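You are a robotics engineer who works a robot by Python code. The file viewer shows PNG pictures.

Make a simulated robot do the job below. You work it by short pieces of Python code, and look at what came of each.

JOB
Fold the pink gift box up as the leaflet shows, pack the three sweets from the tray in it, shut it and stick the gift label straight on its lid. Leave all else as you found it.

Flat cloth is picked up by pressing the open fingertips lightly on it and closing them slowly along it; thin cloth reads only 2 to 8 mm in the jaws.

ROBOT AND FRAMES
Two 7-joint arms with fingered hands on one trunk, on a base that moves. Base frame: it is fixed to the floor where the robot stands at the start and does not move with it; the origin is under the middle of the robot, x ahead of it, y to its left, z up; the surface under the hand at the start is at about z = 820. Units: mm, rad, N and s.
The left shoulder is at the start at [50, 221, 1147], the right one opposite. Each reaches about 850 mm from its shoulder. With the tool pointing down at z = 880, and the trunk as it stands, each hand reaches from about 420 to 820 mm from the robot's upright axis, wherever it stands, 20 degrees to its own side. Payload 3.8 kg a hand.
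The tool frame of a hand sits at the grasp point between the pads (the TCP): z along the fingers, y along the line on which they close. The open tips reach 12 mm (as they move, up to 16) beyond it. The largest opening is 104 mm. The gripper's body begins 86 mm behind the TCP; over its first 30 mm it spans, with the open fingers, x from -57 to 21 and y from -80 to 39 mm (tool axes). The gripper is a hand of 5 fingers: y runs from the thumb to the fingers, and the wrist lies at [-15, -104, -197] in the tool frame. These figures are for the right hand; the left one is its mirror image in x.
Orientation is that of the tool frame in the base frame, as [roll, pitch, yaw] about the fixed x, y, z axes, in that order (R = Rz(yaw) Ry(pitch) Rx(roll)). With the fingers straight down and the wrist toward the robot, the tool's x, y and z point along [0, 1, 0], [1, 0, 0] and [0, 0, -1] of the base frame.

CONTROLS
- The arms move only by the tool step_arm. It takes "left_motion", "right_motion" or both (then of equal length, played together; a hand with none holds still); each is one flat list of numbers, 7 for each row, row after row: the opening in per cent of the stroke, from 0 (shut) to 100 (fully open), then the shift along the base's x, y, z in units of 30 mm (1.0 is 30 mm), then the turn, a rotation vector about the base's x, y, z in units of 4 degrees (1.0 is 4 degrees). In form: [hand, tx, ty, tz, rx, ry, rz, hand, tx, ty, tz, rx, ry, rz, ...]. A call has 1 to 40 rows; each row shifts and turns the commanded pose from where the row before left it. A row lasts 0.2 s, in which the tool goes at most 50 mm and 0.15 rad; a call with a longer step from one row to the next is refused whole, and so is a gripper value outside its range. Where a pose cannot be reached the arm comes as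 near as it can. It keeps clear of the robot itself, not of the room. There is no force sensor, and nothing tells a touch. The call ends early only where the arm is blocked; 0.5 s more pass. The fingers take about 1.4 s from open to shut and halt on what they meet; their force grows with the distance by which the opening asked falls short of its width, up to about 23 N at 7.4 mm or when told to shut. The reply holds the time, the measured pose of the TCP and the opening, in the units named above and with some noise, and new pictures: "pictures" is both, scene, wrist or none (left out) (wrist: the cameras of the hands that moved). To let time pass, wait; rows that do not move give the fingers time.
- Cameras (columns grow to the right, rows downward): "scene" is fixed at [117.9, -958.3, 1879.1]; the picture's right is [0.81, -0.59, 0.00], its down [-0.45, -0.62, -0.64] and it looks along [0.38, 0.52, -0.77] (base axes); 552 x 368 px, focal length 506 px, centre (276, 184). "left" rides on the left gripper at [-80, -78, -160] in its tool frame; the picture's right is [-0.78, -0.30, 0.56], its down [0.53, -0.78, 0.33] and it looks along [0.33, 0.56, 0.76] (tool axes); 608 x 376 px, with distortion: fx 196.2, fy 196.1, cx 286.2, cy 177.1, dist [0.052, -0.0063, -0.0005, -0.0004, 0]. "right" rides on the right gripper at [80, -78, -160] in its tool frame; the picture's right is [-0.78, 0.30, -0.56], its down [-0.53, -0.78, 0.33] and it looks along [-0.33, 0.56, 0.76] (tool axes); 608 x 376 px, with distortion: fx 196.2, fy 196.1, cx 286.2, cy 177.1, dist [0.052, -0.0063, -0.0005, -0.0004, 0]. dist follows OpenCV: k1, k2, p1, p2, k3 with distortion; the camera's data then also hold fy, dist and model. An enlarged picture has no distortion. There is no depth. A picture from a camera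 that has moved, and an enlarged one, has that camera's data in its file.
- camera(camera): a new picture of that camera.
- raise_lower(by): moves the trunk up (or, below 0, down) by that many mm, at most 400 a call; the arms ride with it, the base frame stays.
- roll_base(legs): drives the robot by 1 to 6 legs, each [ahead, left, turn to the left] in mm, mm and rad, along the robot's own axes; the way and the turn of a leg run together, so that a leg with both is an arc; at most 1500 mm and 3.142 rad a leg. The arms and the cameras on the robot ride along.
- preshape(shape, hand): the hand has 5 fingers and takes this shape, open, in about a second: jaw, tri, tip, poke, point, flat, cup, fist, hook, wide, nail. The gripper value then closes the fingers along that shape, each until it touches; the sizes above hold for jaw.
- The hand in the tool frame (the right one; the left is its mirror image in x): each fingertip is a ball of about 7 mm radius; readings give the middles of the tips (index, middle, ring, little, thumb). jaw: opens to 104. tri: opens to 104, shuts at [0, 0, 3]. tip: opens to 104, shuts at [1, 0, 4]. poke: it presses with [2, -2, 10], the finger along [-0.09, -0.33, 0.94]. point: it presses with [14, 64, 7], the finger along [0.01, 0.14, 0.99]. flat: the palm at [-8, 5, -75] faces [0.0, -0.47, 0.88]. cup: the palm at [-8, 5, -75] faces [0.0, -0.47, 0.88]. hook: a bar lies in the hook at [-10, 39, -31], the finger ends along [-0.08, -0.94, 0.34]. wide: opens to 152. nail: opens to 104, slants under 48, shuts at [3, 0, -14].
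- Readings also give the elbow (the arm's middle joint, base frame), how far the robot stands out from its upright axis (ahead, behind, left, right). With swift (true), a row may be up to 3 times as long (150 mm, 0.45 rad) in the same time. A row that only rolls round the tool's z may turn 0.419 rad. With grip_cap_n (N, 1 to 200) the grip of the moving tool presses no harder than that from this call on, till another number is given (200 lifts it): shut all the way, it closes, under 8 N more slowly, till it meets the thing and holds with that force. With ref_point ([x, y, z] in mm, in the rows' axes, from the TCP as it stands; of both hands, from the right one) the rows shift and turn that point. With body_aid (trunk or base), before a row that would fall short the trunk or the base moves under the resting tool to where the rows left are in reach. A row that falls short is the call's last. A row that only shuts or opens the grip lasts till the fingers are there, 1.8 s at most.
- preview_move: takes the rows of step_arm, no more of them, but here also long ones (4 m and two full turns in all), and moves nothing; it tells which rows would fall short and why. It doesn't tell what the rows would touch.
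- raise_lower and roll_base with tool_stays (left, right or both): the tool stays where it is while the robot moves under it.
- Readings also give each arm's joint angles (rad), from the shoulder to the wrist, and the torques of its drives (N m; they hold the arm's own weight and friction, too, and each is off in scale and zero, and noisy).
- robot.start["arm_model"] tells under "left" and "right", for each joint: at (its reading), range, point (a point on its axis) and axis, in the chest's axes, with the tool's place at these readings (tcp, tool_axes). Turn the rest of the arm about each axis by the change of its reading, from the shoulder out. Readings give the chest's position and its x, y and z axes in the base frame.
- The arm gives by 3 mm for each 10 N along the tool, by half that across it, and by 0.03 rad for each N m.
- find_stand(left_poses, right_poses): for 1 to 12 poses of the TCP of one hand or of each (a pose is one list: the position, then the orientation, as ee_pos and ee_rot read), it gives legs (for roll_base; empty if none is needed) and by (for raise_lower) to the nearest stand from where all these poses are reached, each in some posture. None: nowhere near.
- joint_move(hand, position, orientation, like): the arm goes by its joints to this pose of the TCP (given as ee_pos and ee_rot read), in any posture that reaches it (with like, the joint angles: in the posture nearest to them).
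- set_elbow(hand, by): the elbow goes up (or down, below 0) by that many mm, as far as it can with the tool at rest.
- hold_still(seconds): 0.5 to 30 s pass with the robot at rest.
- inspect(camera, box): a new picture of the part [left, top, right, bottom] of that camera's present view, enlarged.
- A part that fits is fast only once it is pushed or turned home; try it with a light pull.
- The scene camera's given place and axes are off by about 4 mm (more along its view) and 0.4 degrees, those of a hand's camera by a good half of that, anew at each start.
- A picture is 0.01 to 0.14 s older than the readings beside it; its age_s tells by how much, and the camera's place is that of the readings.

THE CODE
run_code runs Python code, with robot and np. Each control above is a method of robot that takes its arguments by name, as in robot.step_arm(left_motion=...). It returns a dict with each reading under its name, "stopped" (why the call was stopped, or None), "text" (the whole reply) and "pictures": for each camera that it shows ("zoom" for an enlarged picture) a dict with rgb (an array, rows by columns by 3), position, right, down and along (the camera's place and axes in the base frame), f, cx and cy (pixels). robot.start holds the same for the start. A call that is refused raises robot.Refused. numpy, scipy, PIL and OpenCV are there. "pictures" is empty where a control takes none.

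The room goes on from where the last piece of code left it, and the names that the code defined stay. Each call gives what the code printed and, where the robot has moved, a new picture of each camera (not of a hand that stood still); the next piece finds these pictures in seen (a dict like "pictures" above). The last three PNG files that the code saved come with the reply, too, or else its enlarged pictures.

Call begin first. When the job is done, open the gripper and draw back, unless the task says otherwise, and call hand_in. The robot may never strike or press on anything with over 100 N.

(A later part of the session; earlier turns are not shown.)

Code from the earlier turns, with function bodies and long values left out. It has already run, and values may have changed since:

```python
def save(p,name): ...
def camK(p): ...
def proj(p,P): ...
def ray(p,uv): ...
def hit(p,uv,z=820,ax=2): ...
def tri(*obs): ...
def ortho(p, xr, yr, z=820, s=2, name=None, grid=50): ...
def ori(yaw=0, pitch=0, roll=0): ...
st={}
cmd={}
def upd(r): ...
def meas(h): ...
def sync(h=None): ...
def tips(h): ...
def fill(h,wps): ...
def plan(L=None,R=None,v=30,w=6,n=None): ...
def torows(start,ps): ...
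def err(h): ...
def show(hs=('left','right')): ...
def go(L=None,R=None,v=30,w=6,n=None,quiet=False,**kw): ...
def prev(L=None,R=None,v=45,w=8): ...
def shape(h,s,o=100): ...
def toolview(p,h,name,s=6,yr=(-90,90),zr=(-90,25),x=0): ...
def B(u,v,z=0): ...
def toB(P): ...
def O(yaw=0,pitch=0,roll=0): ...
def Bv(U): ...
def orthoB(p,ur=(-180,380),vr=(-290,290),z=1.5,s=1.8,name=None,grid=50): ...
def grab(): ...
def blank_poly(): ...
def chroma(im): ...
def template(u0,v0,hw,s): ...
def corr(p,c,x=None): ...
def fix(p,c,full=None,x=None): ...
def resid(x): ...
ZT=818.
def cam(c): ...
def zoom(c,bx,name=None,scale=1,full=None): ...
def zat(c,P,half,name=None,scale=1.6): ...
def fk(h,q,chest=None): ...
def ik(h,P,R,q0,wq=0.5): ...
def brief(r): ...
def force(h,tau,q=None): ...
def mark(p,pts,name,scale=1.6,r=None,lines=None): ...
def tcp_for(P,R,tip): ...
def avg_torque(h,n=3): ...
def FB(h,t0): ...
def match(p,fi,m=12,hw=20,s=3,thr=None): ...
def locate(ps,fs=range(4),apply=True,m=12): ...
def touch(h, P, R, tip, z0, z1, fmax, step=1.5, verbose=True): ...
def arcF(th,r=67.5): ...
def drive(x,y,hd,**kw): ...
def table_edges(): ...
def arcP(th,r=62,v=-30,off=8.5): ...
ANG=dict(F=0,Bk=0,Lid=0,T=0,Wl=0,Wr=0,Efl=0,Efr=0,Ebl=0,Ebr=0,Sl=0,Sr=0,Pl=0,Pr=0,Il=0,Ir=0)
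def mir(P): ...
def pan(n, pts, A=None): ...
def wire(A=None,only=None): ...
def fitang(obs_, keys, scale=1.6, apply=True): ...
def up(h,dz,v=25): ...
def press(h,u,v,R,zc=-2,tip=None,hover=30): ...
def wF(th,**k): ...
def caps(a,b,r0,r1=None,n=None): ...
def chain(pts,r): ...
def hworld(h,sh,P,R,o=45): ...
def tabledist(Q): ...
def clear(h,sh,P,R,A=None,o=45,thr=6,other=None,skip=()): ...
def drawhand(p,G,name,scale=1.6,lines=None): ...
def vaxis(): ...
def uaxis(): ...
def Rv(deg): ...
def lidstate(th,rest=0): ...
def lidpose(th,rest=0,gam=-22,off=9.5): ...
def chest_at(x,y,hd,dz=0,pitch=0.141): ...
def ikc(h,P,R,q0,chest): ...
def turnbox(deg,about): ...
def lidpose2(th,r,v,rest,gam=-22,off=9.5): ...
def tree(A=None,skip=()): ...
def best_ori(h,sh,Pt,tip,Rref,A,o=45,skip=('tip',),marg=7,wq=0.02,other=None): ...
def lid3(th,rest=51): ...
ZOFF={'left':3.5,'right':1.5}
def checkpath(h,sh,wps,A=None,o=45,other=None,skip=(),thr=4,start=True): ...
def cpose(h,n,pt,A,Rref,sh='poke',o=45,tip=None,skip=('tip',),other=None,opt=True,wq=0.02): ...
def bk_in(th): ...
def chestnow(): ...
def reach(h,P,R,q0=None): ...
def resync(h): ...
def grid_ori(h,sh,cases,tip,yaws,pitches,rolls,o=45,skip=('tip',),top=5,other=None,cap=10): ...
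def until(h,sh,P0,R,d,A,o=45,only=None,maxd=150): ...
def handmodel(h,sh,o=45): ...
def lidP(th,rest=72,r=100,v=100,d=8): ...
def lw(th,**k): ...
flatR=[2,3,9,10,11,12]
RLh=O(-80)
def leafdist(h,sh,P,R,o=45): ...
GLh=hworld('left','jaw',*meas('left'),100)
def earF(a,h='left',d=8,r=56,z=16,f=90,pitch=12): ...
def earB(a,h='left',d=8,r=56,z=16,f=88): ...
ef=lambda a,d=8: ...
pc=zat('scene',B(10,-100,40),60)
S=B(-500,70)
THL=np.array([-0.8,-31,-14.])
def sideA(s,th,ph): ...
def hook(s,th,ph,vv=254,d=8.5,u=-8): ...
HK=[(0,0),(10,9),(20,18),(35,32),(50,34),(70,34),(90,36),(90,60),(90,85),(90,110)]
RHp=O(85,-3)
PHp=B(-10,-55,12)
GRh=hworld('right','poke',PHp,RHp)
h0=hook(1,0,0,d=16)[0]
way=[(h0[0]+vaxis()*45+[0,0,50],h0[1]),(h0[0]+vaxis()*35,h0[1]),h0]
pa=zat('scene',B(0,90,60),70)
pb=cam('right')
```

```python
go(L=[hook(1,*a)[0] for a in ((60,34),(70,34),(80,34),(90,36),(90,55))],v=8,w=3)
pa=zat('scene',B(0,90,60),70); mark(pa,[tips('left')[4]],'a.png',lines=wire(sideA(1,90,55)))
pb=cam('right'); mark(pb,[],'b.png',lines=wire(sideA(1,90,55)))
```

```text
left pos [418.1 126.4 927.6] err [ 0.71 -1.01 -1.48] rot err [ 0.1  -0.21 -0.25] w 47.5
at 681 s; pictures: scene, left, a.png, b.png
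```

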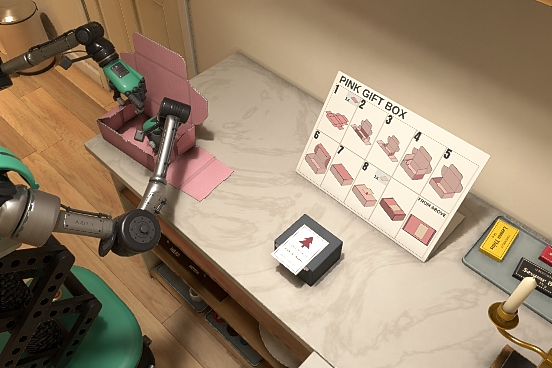

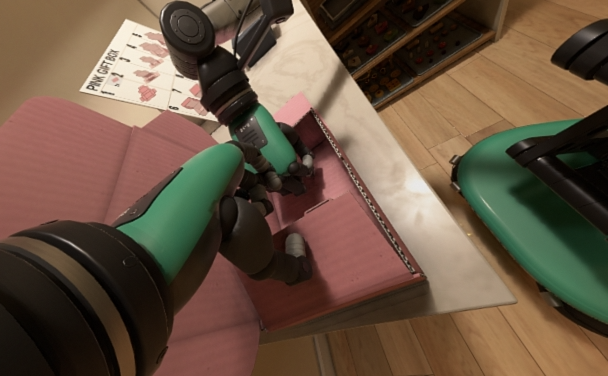

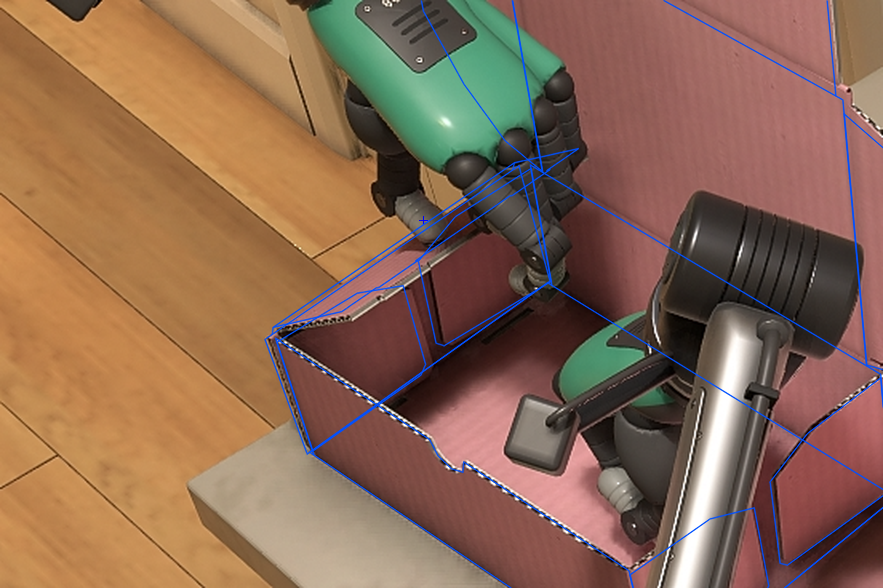

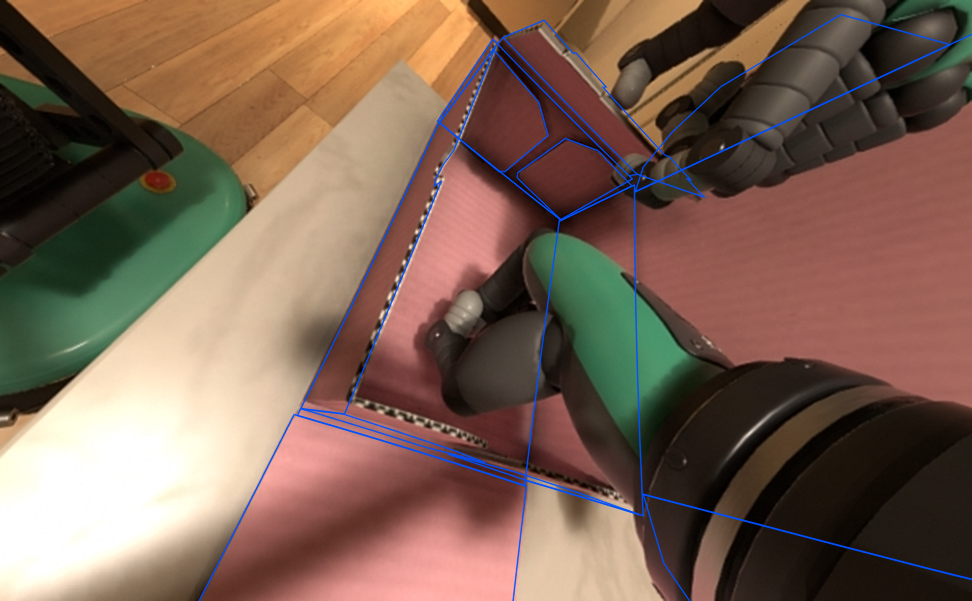

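```python
go(L=[hook(1,*a)[0] for a in ((90,36),(75,25),(60,12),(48,0))],v=10,w=3,quiet=True)
go(L=[(cmd['left'][0]+[0,0,45],None),(cmd['left'][0]+[0,0,55]+vaxis()*90,O(-90,25))],v=15,quiet=True)
shape('left','jaw',70)
pa=zat('scene',B(0,120,60),70); mark(pa,[],'a.png',lines=wire(sideA(1,55,10)))
pb=cam('left'); mark(pb,[],'b.png',lines=wire(sideA(1,55,10)))
print(st['left_fingertips'])
```

```text
[[-5.9, 43.3, 4.3], [11.3, 44.3, 4.2], [27.3, 43.6, -0.4], [42.2, 45.4, -12.8], [-0.2, -44.1, 3.5]]
at 690 s; pictures: scene, left, a.png, b.png
```

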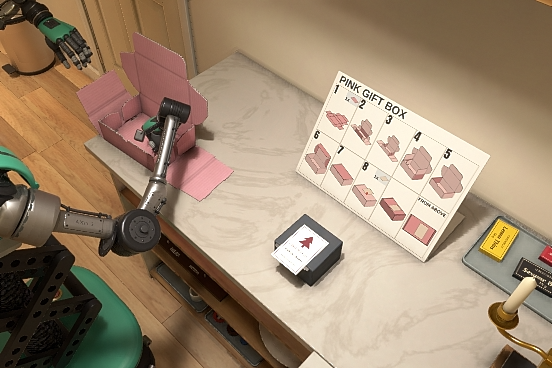

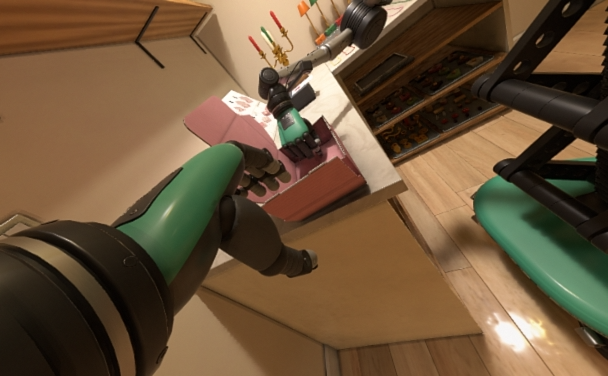

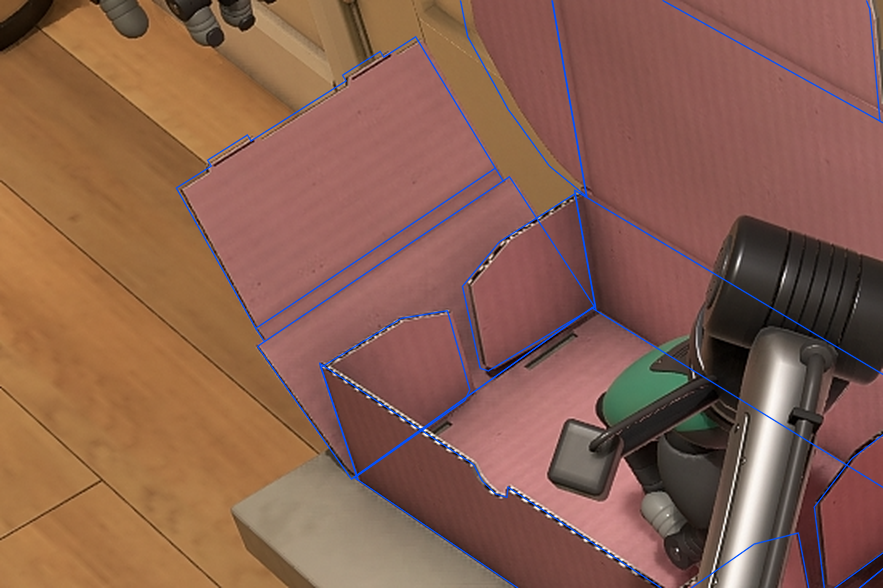

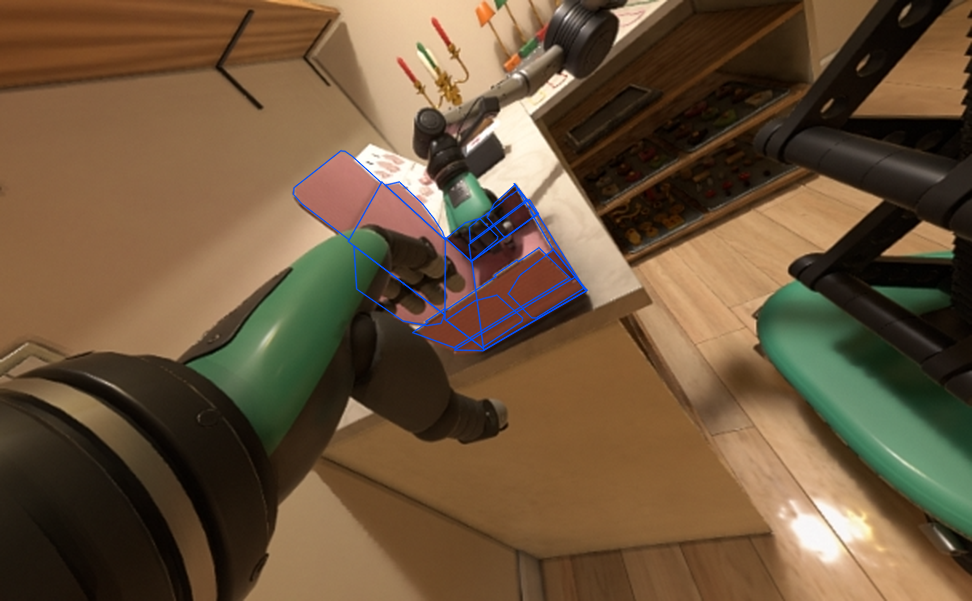

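```python
ANG.update(sideA(1,55,10))
def rollpose(s,th,ph,u=-14,zt=32,d=None,extra=0):
    h='left' if s>0 else 'right'; A=sideA(s,th,ph)
    d=d or np.interp(ph,[100,170],[48,44])
    Pf=pan('Il' if s>0 else 'Ir',(u,s*(196+d),-(8-extra)),A); Pt=np.array([u,s*124.5,zt])
    dv=(Pt[1]-Pf[1])*s; dz=Pf[2]-Pt[2]
    if th>=90 and ph>=70: p=np.degrees(np.arctan2(dz,dv)); sep=np.hypot(dv,dz)
    else: p=50; sep=np.interp(th+ph,[130,160],[97,90])
    R=O(-90*s,p); o=(sep-14)/1.04
    return (tcp_for(Bv(Pf)+[0,0,ZOFF[h]],R,np.array([0,sep/2,3.5])),R,float(o)),A
RL=[(45,5),(55,10),(70,18),(90,35),(90,55),(90,70),(90,90),(90,105),(90,120),(90,135),(90,150),(90,160),(90,170),(90,180)]
GRh=hworld('right','poke',*meas('right'))
for th,ph in RL:
    w_,A=rollpose(1,th,ph)
    if th<55: A=None
    print(th,ph,toB(w_[0]).round(),round(w_[2]),clear('left','jaw',w_[0]-[0,0,3.5],w_[1],A,o=w_[2],other=GRh),reach('left',*w_[:2])[1])
checkpath('left','jaw',[rollpose(1,45,5)[0]],o=80)
```

```text
45 5 [-14. 243.  58.] 80 [] 0.0
55 10 [-14. 223.  75.] 80 ['index:Il 5', 'tip:Il -0'] 0.0
70 18 [-14. 186.  92.] 80 ['tip:Il 0'] 0.0
90 35 [-14. 127.  93.] 80 ['tip:Il 0'] 0.0
90 55 [-14. 111.  84.] 76 ['tip:Il 0'] 0.0
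90 70 [-14. 100.  73.] 73 ['tip:Il 0', 'ttip:Sl 0'] 0.0
90 90 [-14.  96.  65.] 65 ['tip:Il 0', 'ttip:Sl 0'] 0.0
90 105 [-14.  96.  59.] 58 ['tip:Il 0', 'ttip:Sl 0'] 0.0
90 120 [-14.  97.  53.] 49 ['tip:Il 0', 'ttip:Sl 0'] 0.0
90 135 [-14.  99.  47.] 40 ['tip:Il 0', 'ttip:Sl -0'] 0.0
90 150 [-14. 103.  43.] 30 ['tip:Il -0', 'ttip:Sl -0'] 0.0
90 160 [-14. 106.  41.] 23 ['index:Il 6', 'tip:Il -0', 'ttip:Sl -0'] 0.0
90 170 [-14. 109.  39.] 16 ['index:Il 4', 'tip:Il -0', 'ttip:Sl -0'] 0.0
90 180 [-14. 113.  38.] 9 ['index:Il 3', 'tip:Il -0', 'thumb:Sl 5', 'ttip:Sl -0'] 0.0
path left clear
at 690 s; pictures: none, as the robot has not moved
```

```python
def quant(ws,o0):
    out=[]
    for P,R,o in ws:
        if abs(o-o0)>=3.2: o0=o
        out.append((P,R,o0))
    return out
def seq(s,states,**k):
    h='left' if s>0 else 'right'
    return quant([rollpose(s,*a,**k)[0] for a in states],cmd[h][2])
go(L=[rollpose(1,45,5)[0]],v=20,quiet=True); resync('left')
go(L=[rollpose(1,*a)[0] for a in ((55,10),(70,18),(80,26),(90,35))],v=8,quiet=True)
go(L=seq(1,[(90,p) for p in range(40,106,5)]),v=30,w=6)
print(toB(tips('left')))
pa=zat('scene',B(0,90,50),60); mark(pa,[],'a.png',lines=wire(sideA(1,90,105)))
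pb=zat('right',B(0,90,50),130); mark(pb,[],'b.png',lines=wire(sideA(1,90,105)))
```

```text
left pos [395.1 179.8 876.9] err [-0.18 -0.2  -0.08] rot err [-0.15 -0.22 -0.2 ] w 60.6
[[-21.    62.14  78.14]
 [ -2.7   61.04  76.84]
 [ 12.42  67.32  78.05]
 [ 28.8   71.82  88.65]
 [-13.46 124.72  35.25]]
at 702 s; pictures: scene, left, a.png, b.png
```

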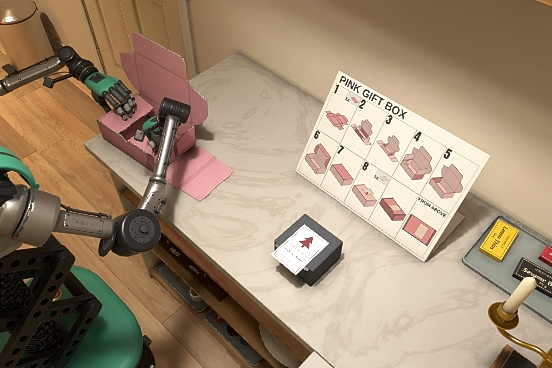

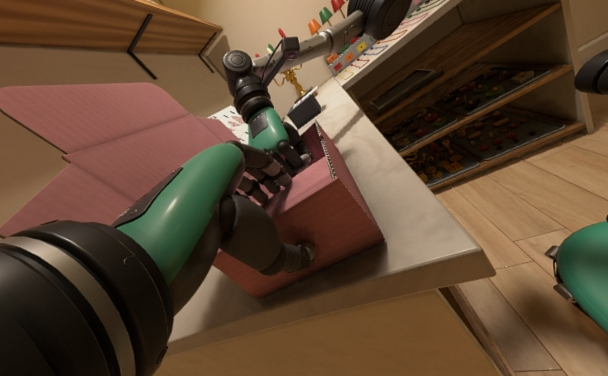

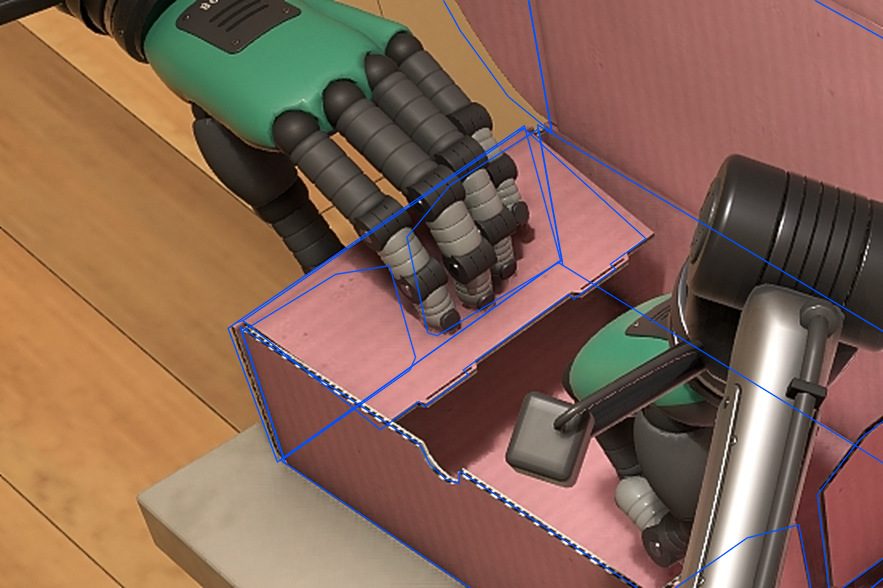

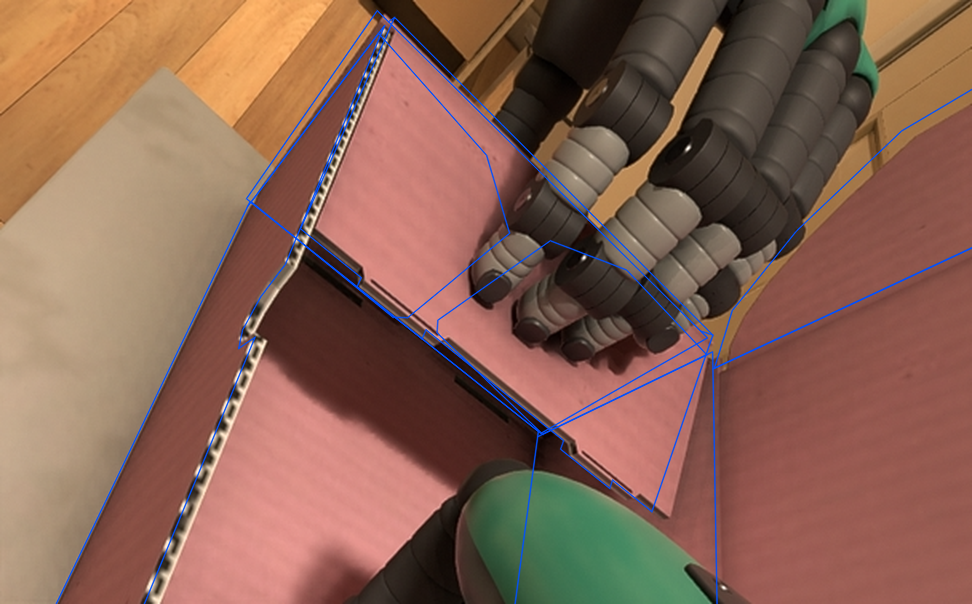

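```python
go(L=seq(1,[(90,p) for p in range(110,161,5)]),v=30,w=6)
print(toB(tips('left')))
pa=zat('scene',B(0,90,50),60); mark(pa,[],'a.png',lines=wire(sideA(1,90,160),['base','Sl','Il','Pl']))
pb=zat('right',B(0,90,40),110); mark(pb,[],'b.png')
```

```text
left pos [392.8 190.  857.8] err [ 0.38 -0.02 -0.97] rot err [-0.28 -0.08 -0.02] w 34.7
[[-19.35  81.22  38.44]
 [ -2.45  80.72  38.49]
 [ 13.45  79.28  42.26]
 [ 29.25  85.02  54.54]
 [-12.43 126.53  36.33]]
at 705 s; pictures: scene, left, a.png, b.png
```

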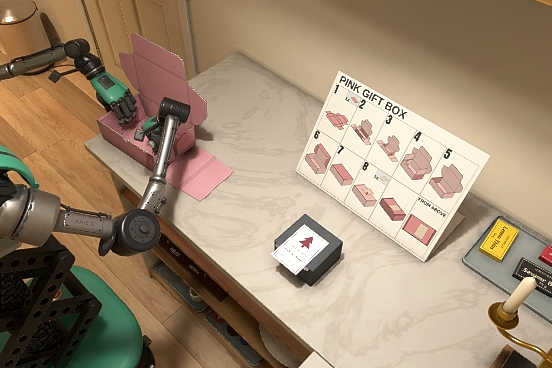

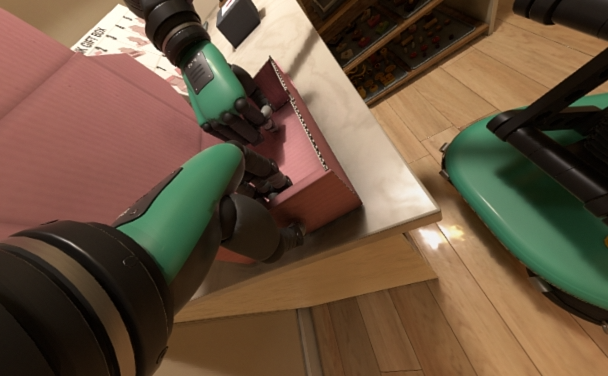

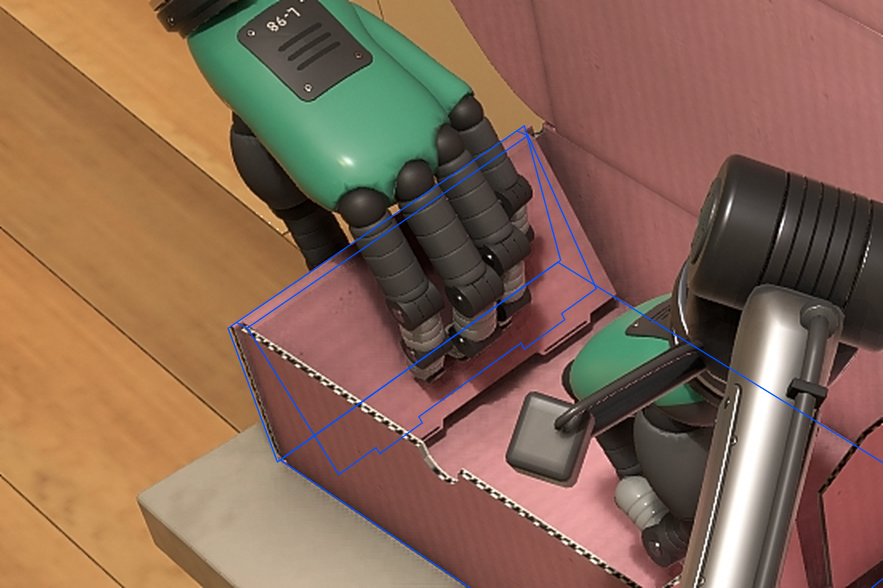

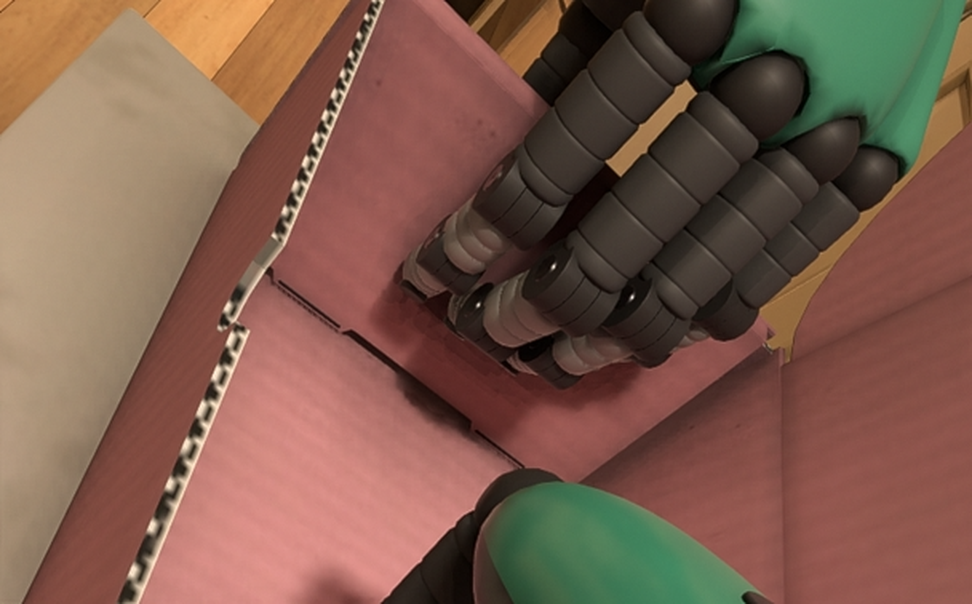

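```python
upd(robot.hold_still(seconds=1)); print(cmd['left'][2],st['left_gripper_width'],st['left_fingertips']); show(); print(toB(tips('left')))
pa=zat('scene',B(0,80,20),35); mark(pa,[],'a.png')
pb=zat('right',B(0,80,10),60); mark(pb,[],'b.png')
pc=zat('left',B(-65,105,50),60); mark(pc,[],'c.png')
```

```text
22.907892917530365 23.2 [[-6.5, 19.4, 4.1], [11.1, 18.8, 3.9], [27.2, 21.4, -0.4], [42.9, 15.8, -11.7], [0.4, -20.0, 3.4]]
left pos [392.7 190.1 858.3] err [ 0.28  0.08 -0.47] rot err [-0.28 -0.08 -0.02] w 23.2
right pos [438.5  33.5 829.7] err [-4.34 -2.92  9.68] rot err [ 0.15 -0.26 -0.09] w 0.0
[[-20.22  86.29  38.15]
 [ -2.62  86.9   38.29]
 [ 13.48  84.74  42.83]
 [ 29.19  91.42  53.51]
 [-13.3  125.56  34.93]]
at 706 s; pictures: scene, a.png, b.png, c.png
```

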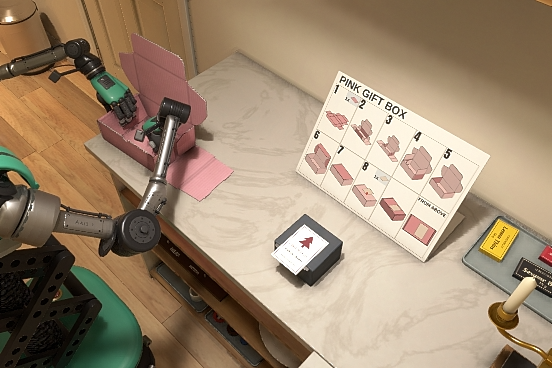

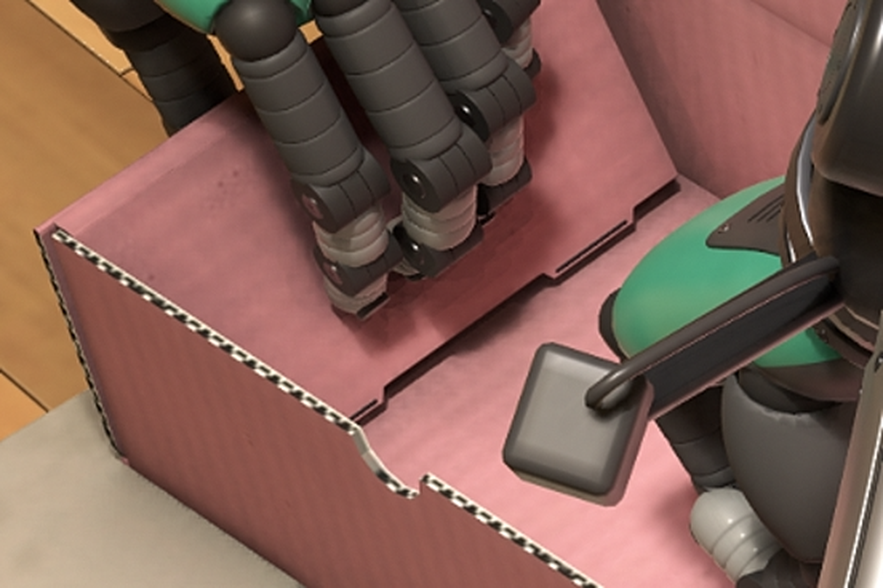

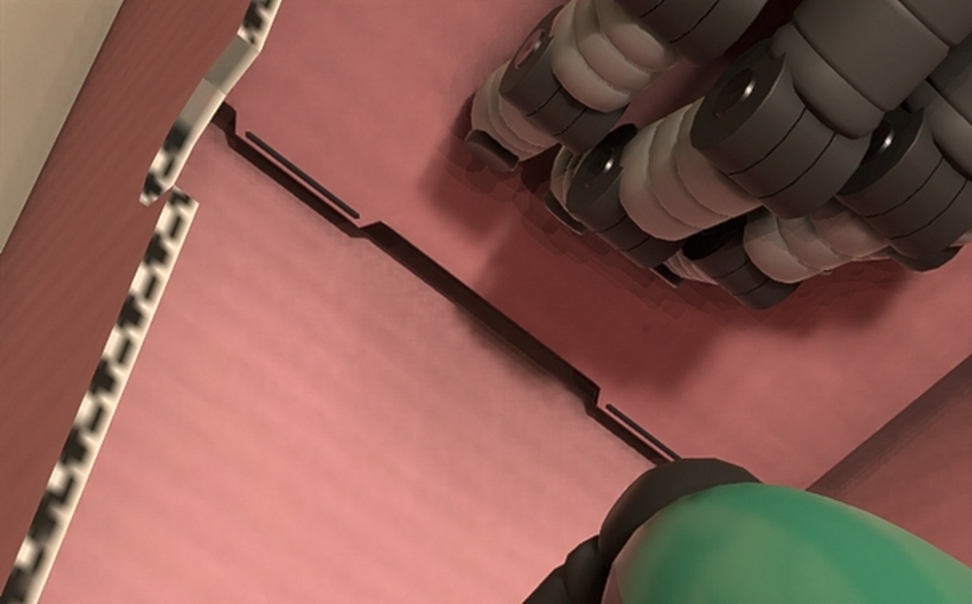

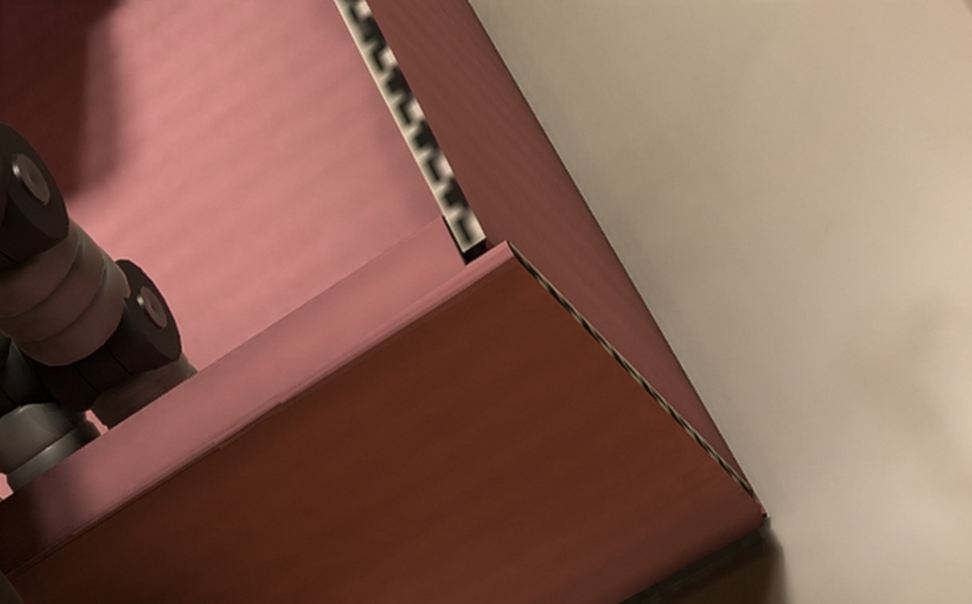

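```python
for ph in (166,172,180):
    go(L=[rollpose(1,90,ph)[0]],quiet=True); upd(robot.hold_still(seconds=0.7))
    print(ph,round(cmd['left'][2]),st['left_gripper_width'],toB(tips('left')[[0,1,4]]).ravel())
pb=zat('right',B(0,100,10),60); mark(pb,[],'a.png')
go(L=[(None,None,0)],quiet=True); upd(robot.hold_still(seconds=1))
print(st['left_gripper_width'],toB(tips('left')[[0,1,4]]).ravel())
pb=zat('right',B(0,100,10),60); mark(pb,[],'b.png')
pa=zat('scene',B(0,100,30),35); mark(pa,[],'c.png')
```

```text
166 19 21.1 [-19.42  92.62  35.6   -2.22  91.54  36.78 -13.64 125.47  35.98]
172 14 18.9 [-20.52  93.64  34.33  -3.31  94.03  35.43 -14.49 125.62  37.21]
180 9 17.0 [-20.95  96.91  34.63  -3.26  95.32  34.01 -14.09 124.65  38.54]
15.9 [-18.9   95.87  35.2   -3.4   95.6   35.51 -12.73 123.94  38.74]
at 713 s; pictures: scene, left, a.png, b.png, c.png
```

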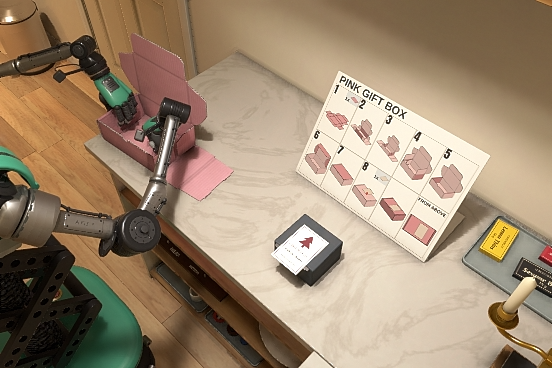

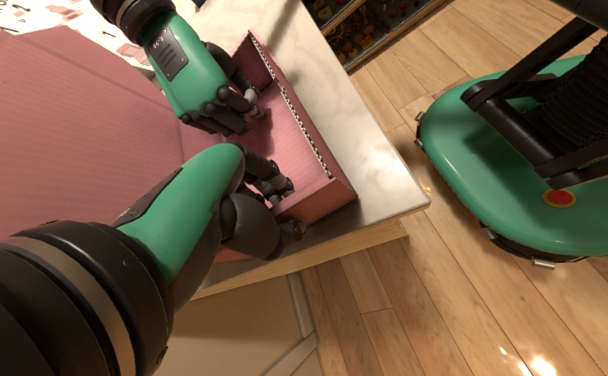

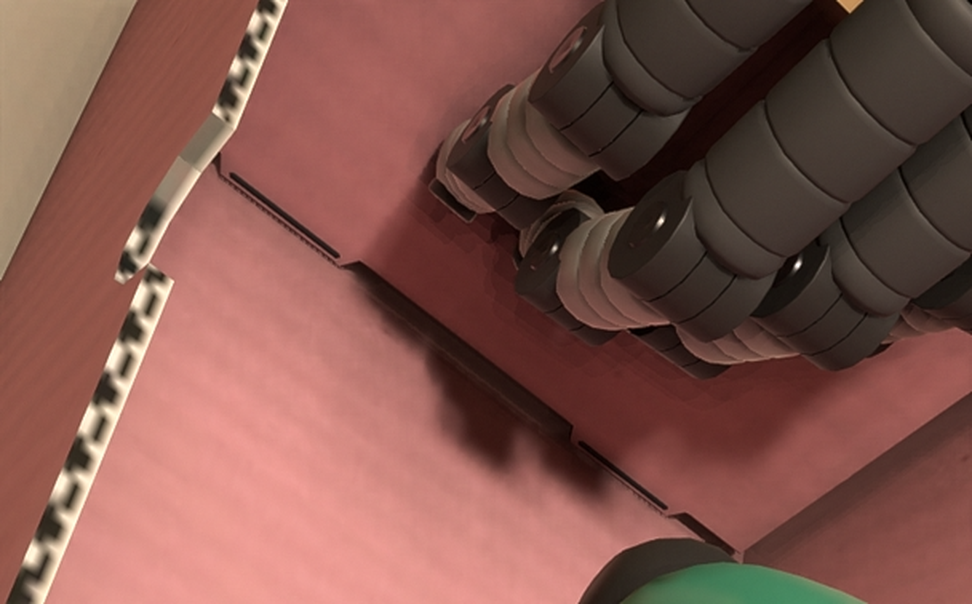

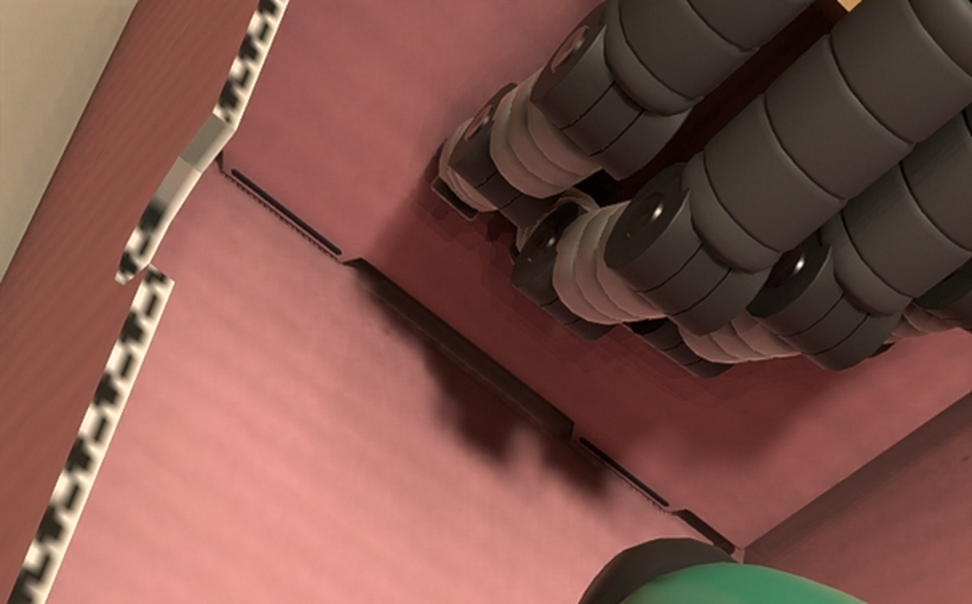

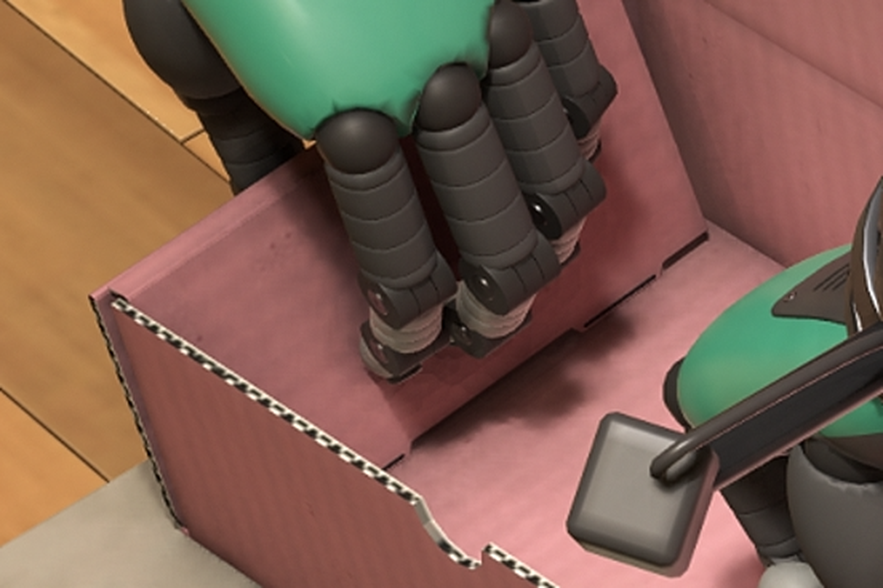

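```python
go(L=[(None,None,23)],quiet=True); upd(robot.hold_still(seconds=0.7))
Rq=O(-90,-2)
w_=(tcp_for(B(-12,107,18),Rq,np.array([0,0,3.5])),Rq,23)
print(clear('left','jaw',w_[0]-[0,0,3.5],Rq,sideA(1,90,170),o=23,other=GRh))
go(L=[w_],v=5,w=2); print(toB(tips('left')))
go(L=[(None,None,0)],quiet=True); upd(robot.hold_still(seconds=1))
print(st['left_gripper_width'],toB(tips('left')[[0,1,4]]).ravel())
pb=zat('right',B(0,100,10),60); mark(pb,[],'b.png')
pa=zat('scene',B(0,100,30),35); mark(pa,[],'c.png')
```

```text
['tip:Il 3', 'thumb:Sl 6', 'ttip:Sl 1']
left pos [394.  190.4 839.2] err [-0.1  -1.01 -0.3 ] rot err [-0.13 -0.04 -0.02] w 22.8
[[-18.68  88.08  16.62]
 [ -0.68  87.98  16.21]
 [ 15.82  90.53  20.8 ]
 [ 31.22  89.63  32.78]
 [-12.27 129.54  18.27]]
19.1 [-17.19  99.57  17.8   -0.28  97.42  17.52 -11.46 129.17  18.76]
at 718 s; pictures: scene, left, b.png, c.png
```

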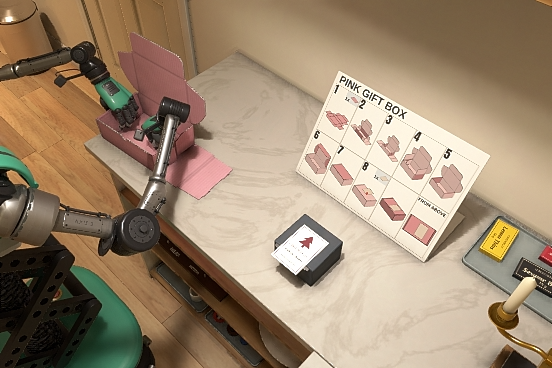

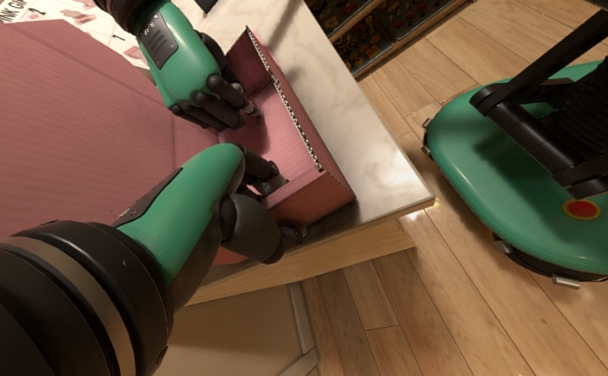

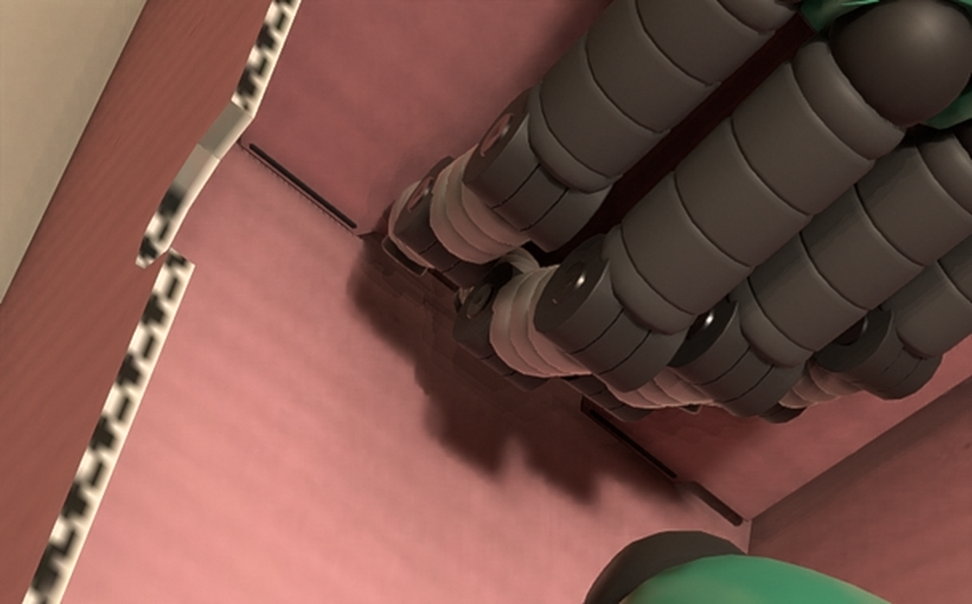

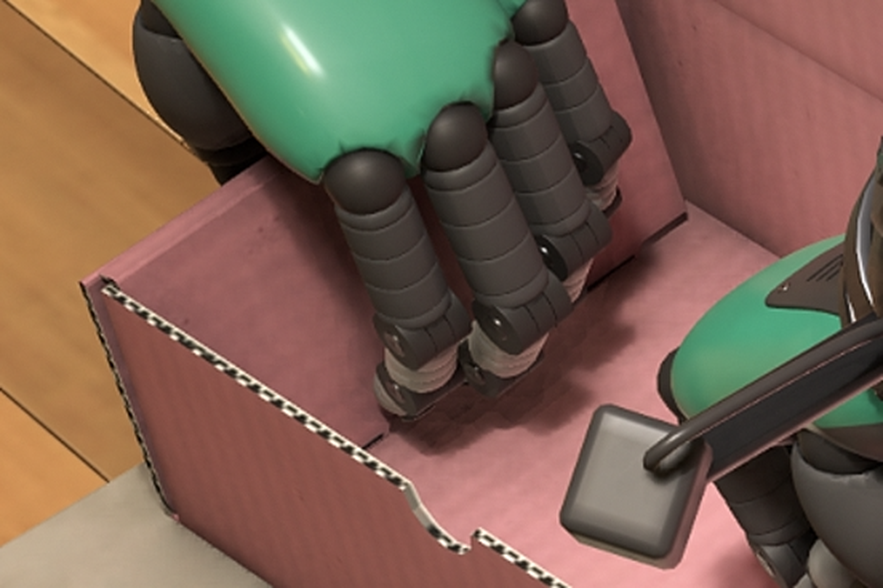

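```python
tt=np.array([0,-16,3.5]); Pth=cmd['left'][0]+cmd['left'][1].apply(tt)
for p in (3,8,13):
    R=O(-90,p); go(L=[(tcp_for(Pth+[0,0,(p+2)*0.1],R,tt),R,0)],w=2,quiet=True); upd(robot.hold_still(seconds=0.5))
    print(p,st['left_gripper_width'],toB(tips('left')[[0,1,4]]).ravel(),err('left')[0])
pb=zat('right',B(0,100,10),60); mark(pb,[],'b.png')
pa=zat('scene',B(0,100,30),35); mark(pa,[],'c.png')
pc=zat('left',B(-65,110,50),60); mark(pc,[],'a.png')
```

```text
3 18.2 [-16.65 100.97  20.47   0.25  99.98  19.77 -10.73 129.24  18.95] [-0.21  5.18 -2.09]
8 17.7 [-17.53 100.15  21.94  -0.63  99.08  21.39 -11.54 128.21  18.22] [-0.69  3.76 -3.35]
13 17.4 [-16.04 102.11  23.77   0.27 100.64  23.74  -9.96 128.42  17.12] [-0.14  4.93 -3.87]
at 722 s; pictures: scene, left, b.png, c.png, a.png
```

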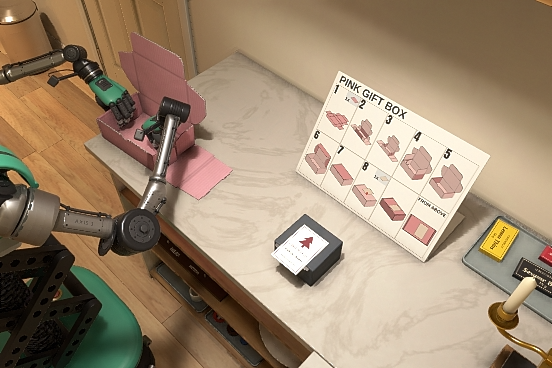

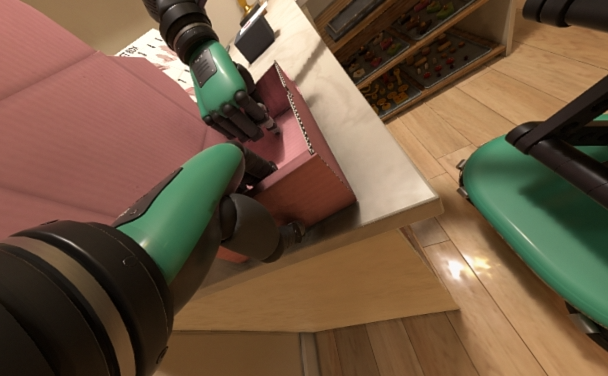

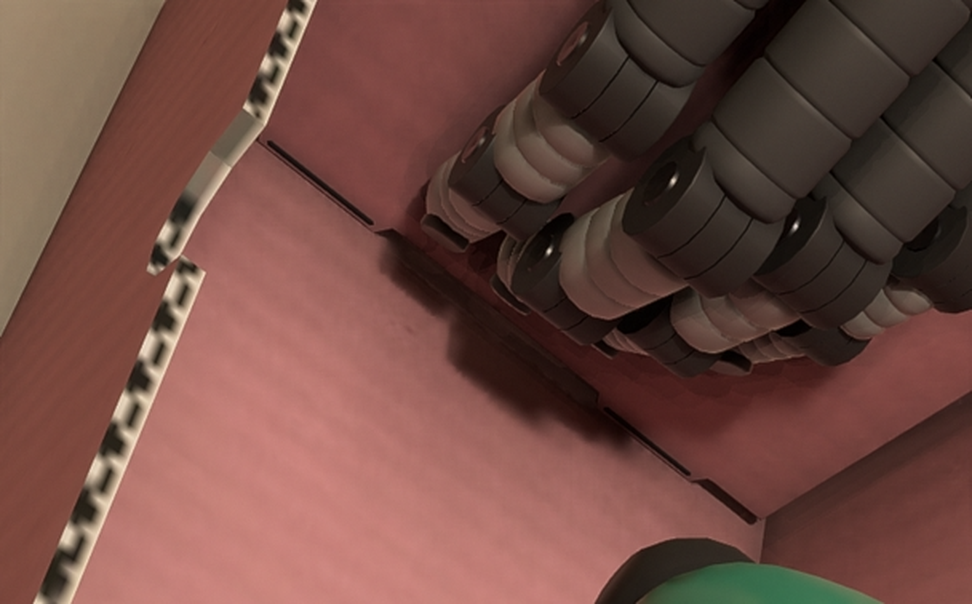

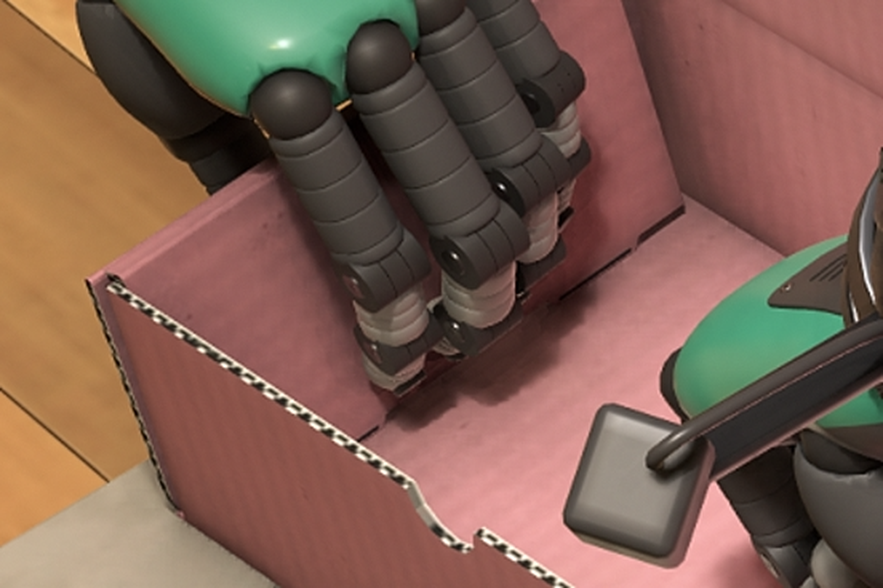

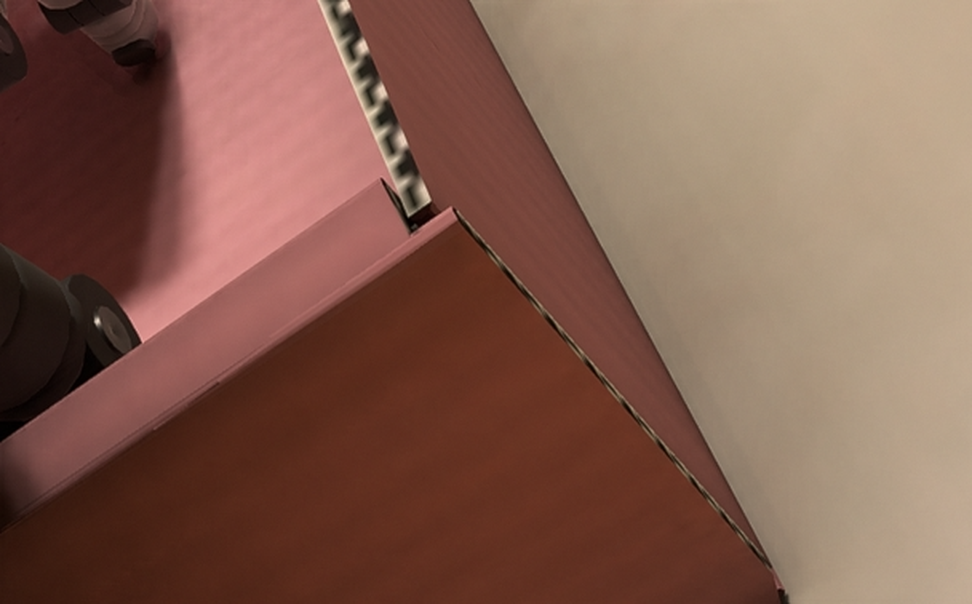

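```python
def px(uv,s=1.6): return (np.array(uv,float)+.5)/s-.5
locate([cam('scene'),cam('left'),cam('right')],[10,12,2,3],m=12)
print('tabs',toB(hit(pb,px((375,230)),ZT+1.5)),toB(hit(pb,px((600,405)),ZT+1.5)),toB(hit(pa,px((557,306)),ZT+1.5)))
print('corner',toB(hit(pa,px((172,515)),ZT+1)))
print('outer top',[toB(x) if i==0 else x for i,x in enumerate(tri((pa,px((88,281))),(pc,px((456,210)))))])
print('wall top',[toB(x) if i==0 else x for i,x in enumerate(tri((pa,px((110,286))),(pc,px((420,210)))))])
print('spine in',[toB(x) if i==0 else x for i,x in enumerate(tri((pa,px((113,274))),(pc,px((383,180)))))])
print(toB(tips('left')))
mark(zat('scene',B(0,60,30),55),[],'a.png',lines=wire(sideA(1,90,170),['base','F','Sl','Pl','Il','Bk']))
mark(zat('scene',B(-70,112,60),14),[],'b.png')
```

```text
10 [2.  6.9] 0.98; 12 [2.1 6.5] 0.97; 
shift [2.7 6.7] turn -0.15 res 0.0
{'c': array([435.77,  99.13]), 'a': np.float64(15.804798771920401)}
tabs [-24.03  99.32   1.5 ] [29.88 99.51  1.5 ] [27.75 96.09  1.5 ]
corner [-74.72 113.35   1.  ]
outer top [array([-73.59, 115.03,  72.96]), [0.1, 0.1]]
wall top [array([-70.74, 111.17,  71.82]), [0.1, 0.1]]
spine in [array([-69.81, 109.69,  75.65]), [0.1, 0.1]]
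[[-18.99  95.36  23.77]
 [ -2.68  93.93  23.74]
 [ 13.12  95.69  27.  ]
 [ 29.98  93.59  38.27]
 [-12.98 121.69  17.12]]
at 722 s; pictures: a.png, b.png
```

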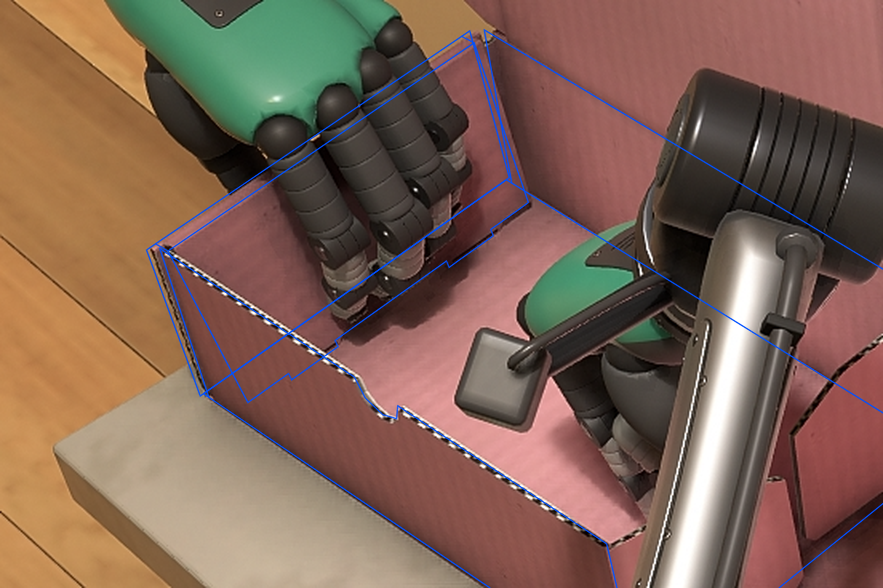

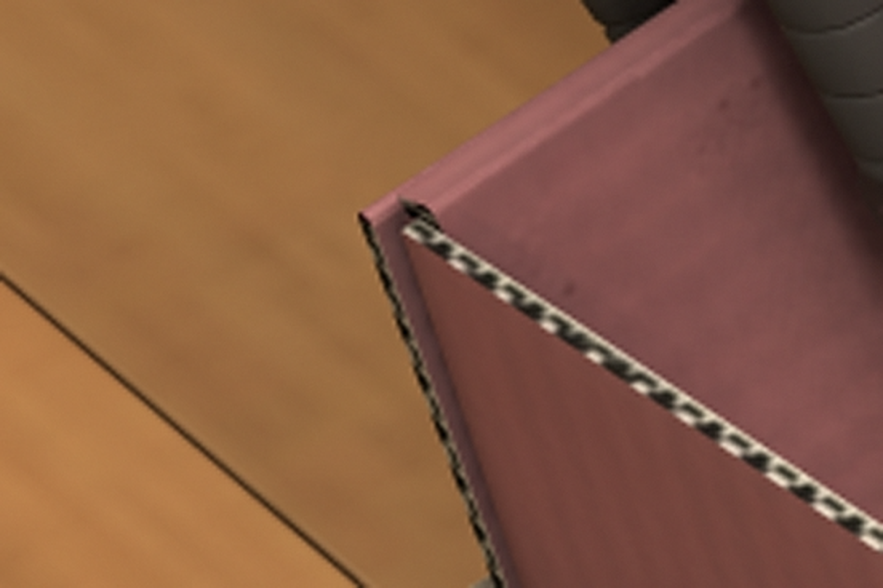

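```python
go(L=[(None,None,30)],quiet=True); upd(robot.hold_still(seconds=0.7)); show(['left'])
pb=zat('right',B(0,100,10),60); mark(pb,[],'a.png')
Rq=O(-90,-4)
go(L=[(tcp_for(B(-12,108,13.5),Rq,np.array([0,0,3.5])),Rq,30)],v=5,w=3); print(toB(tips('left')))
go(L=[(None,None,0)],quiet=True,grip_cap_n=200); upd(robot.hold_still(seconds=1.5))
print(st['left_gripper_width'],toB(tips('left')[[0,1,4]]).ravel())
pb=zat('right',B(0,100,10),60); mark(pb,[],'b.png')
```

```text
left pos [393.2 191.9 844.5] err [-0.54 -0.77 -0.57] rot err [-0.02  0.11  0.15] w 31.1
left pos [396.1 197.3 836.3] err [ 1.22 -2.25  1.31] rot err [-0.31 -0.21  0.24] w 30.8
[[-17.13  81.92  13.1 ]
 [  0.07  82.57  11.86]
 [ 16.26  83.42  16.96]
 [ 31.15  79.53  28.66]
 [-11.23 128.72  16.59]]
7.1 [-18.04 104.94  13.54  -1.24 104.01  14.12 -11.16 122.42  15.9 ]
at 729 s; pictures: scene, left, a.png, b.png
```

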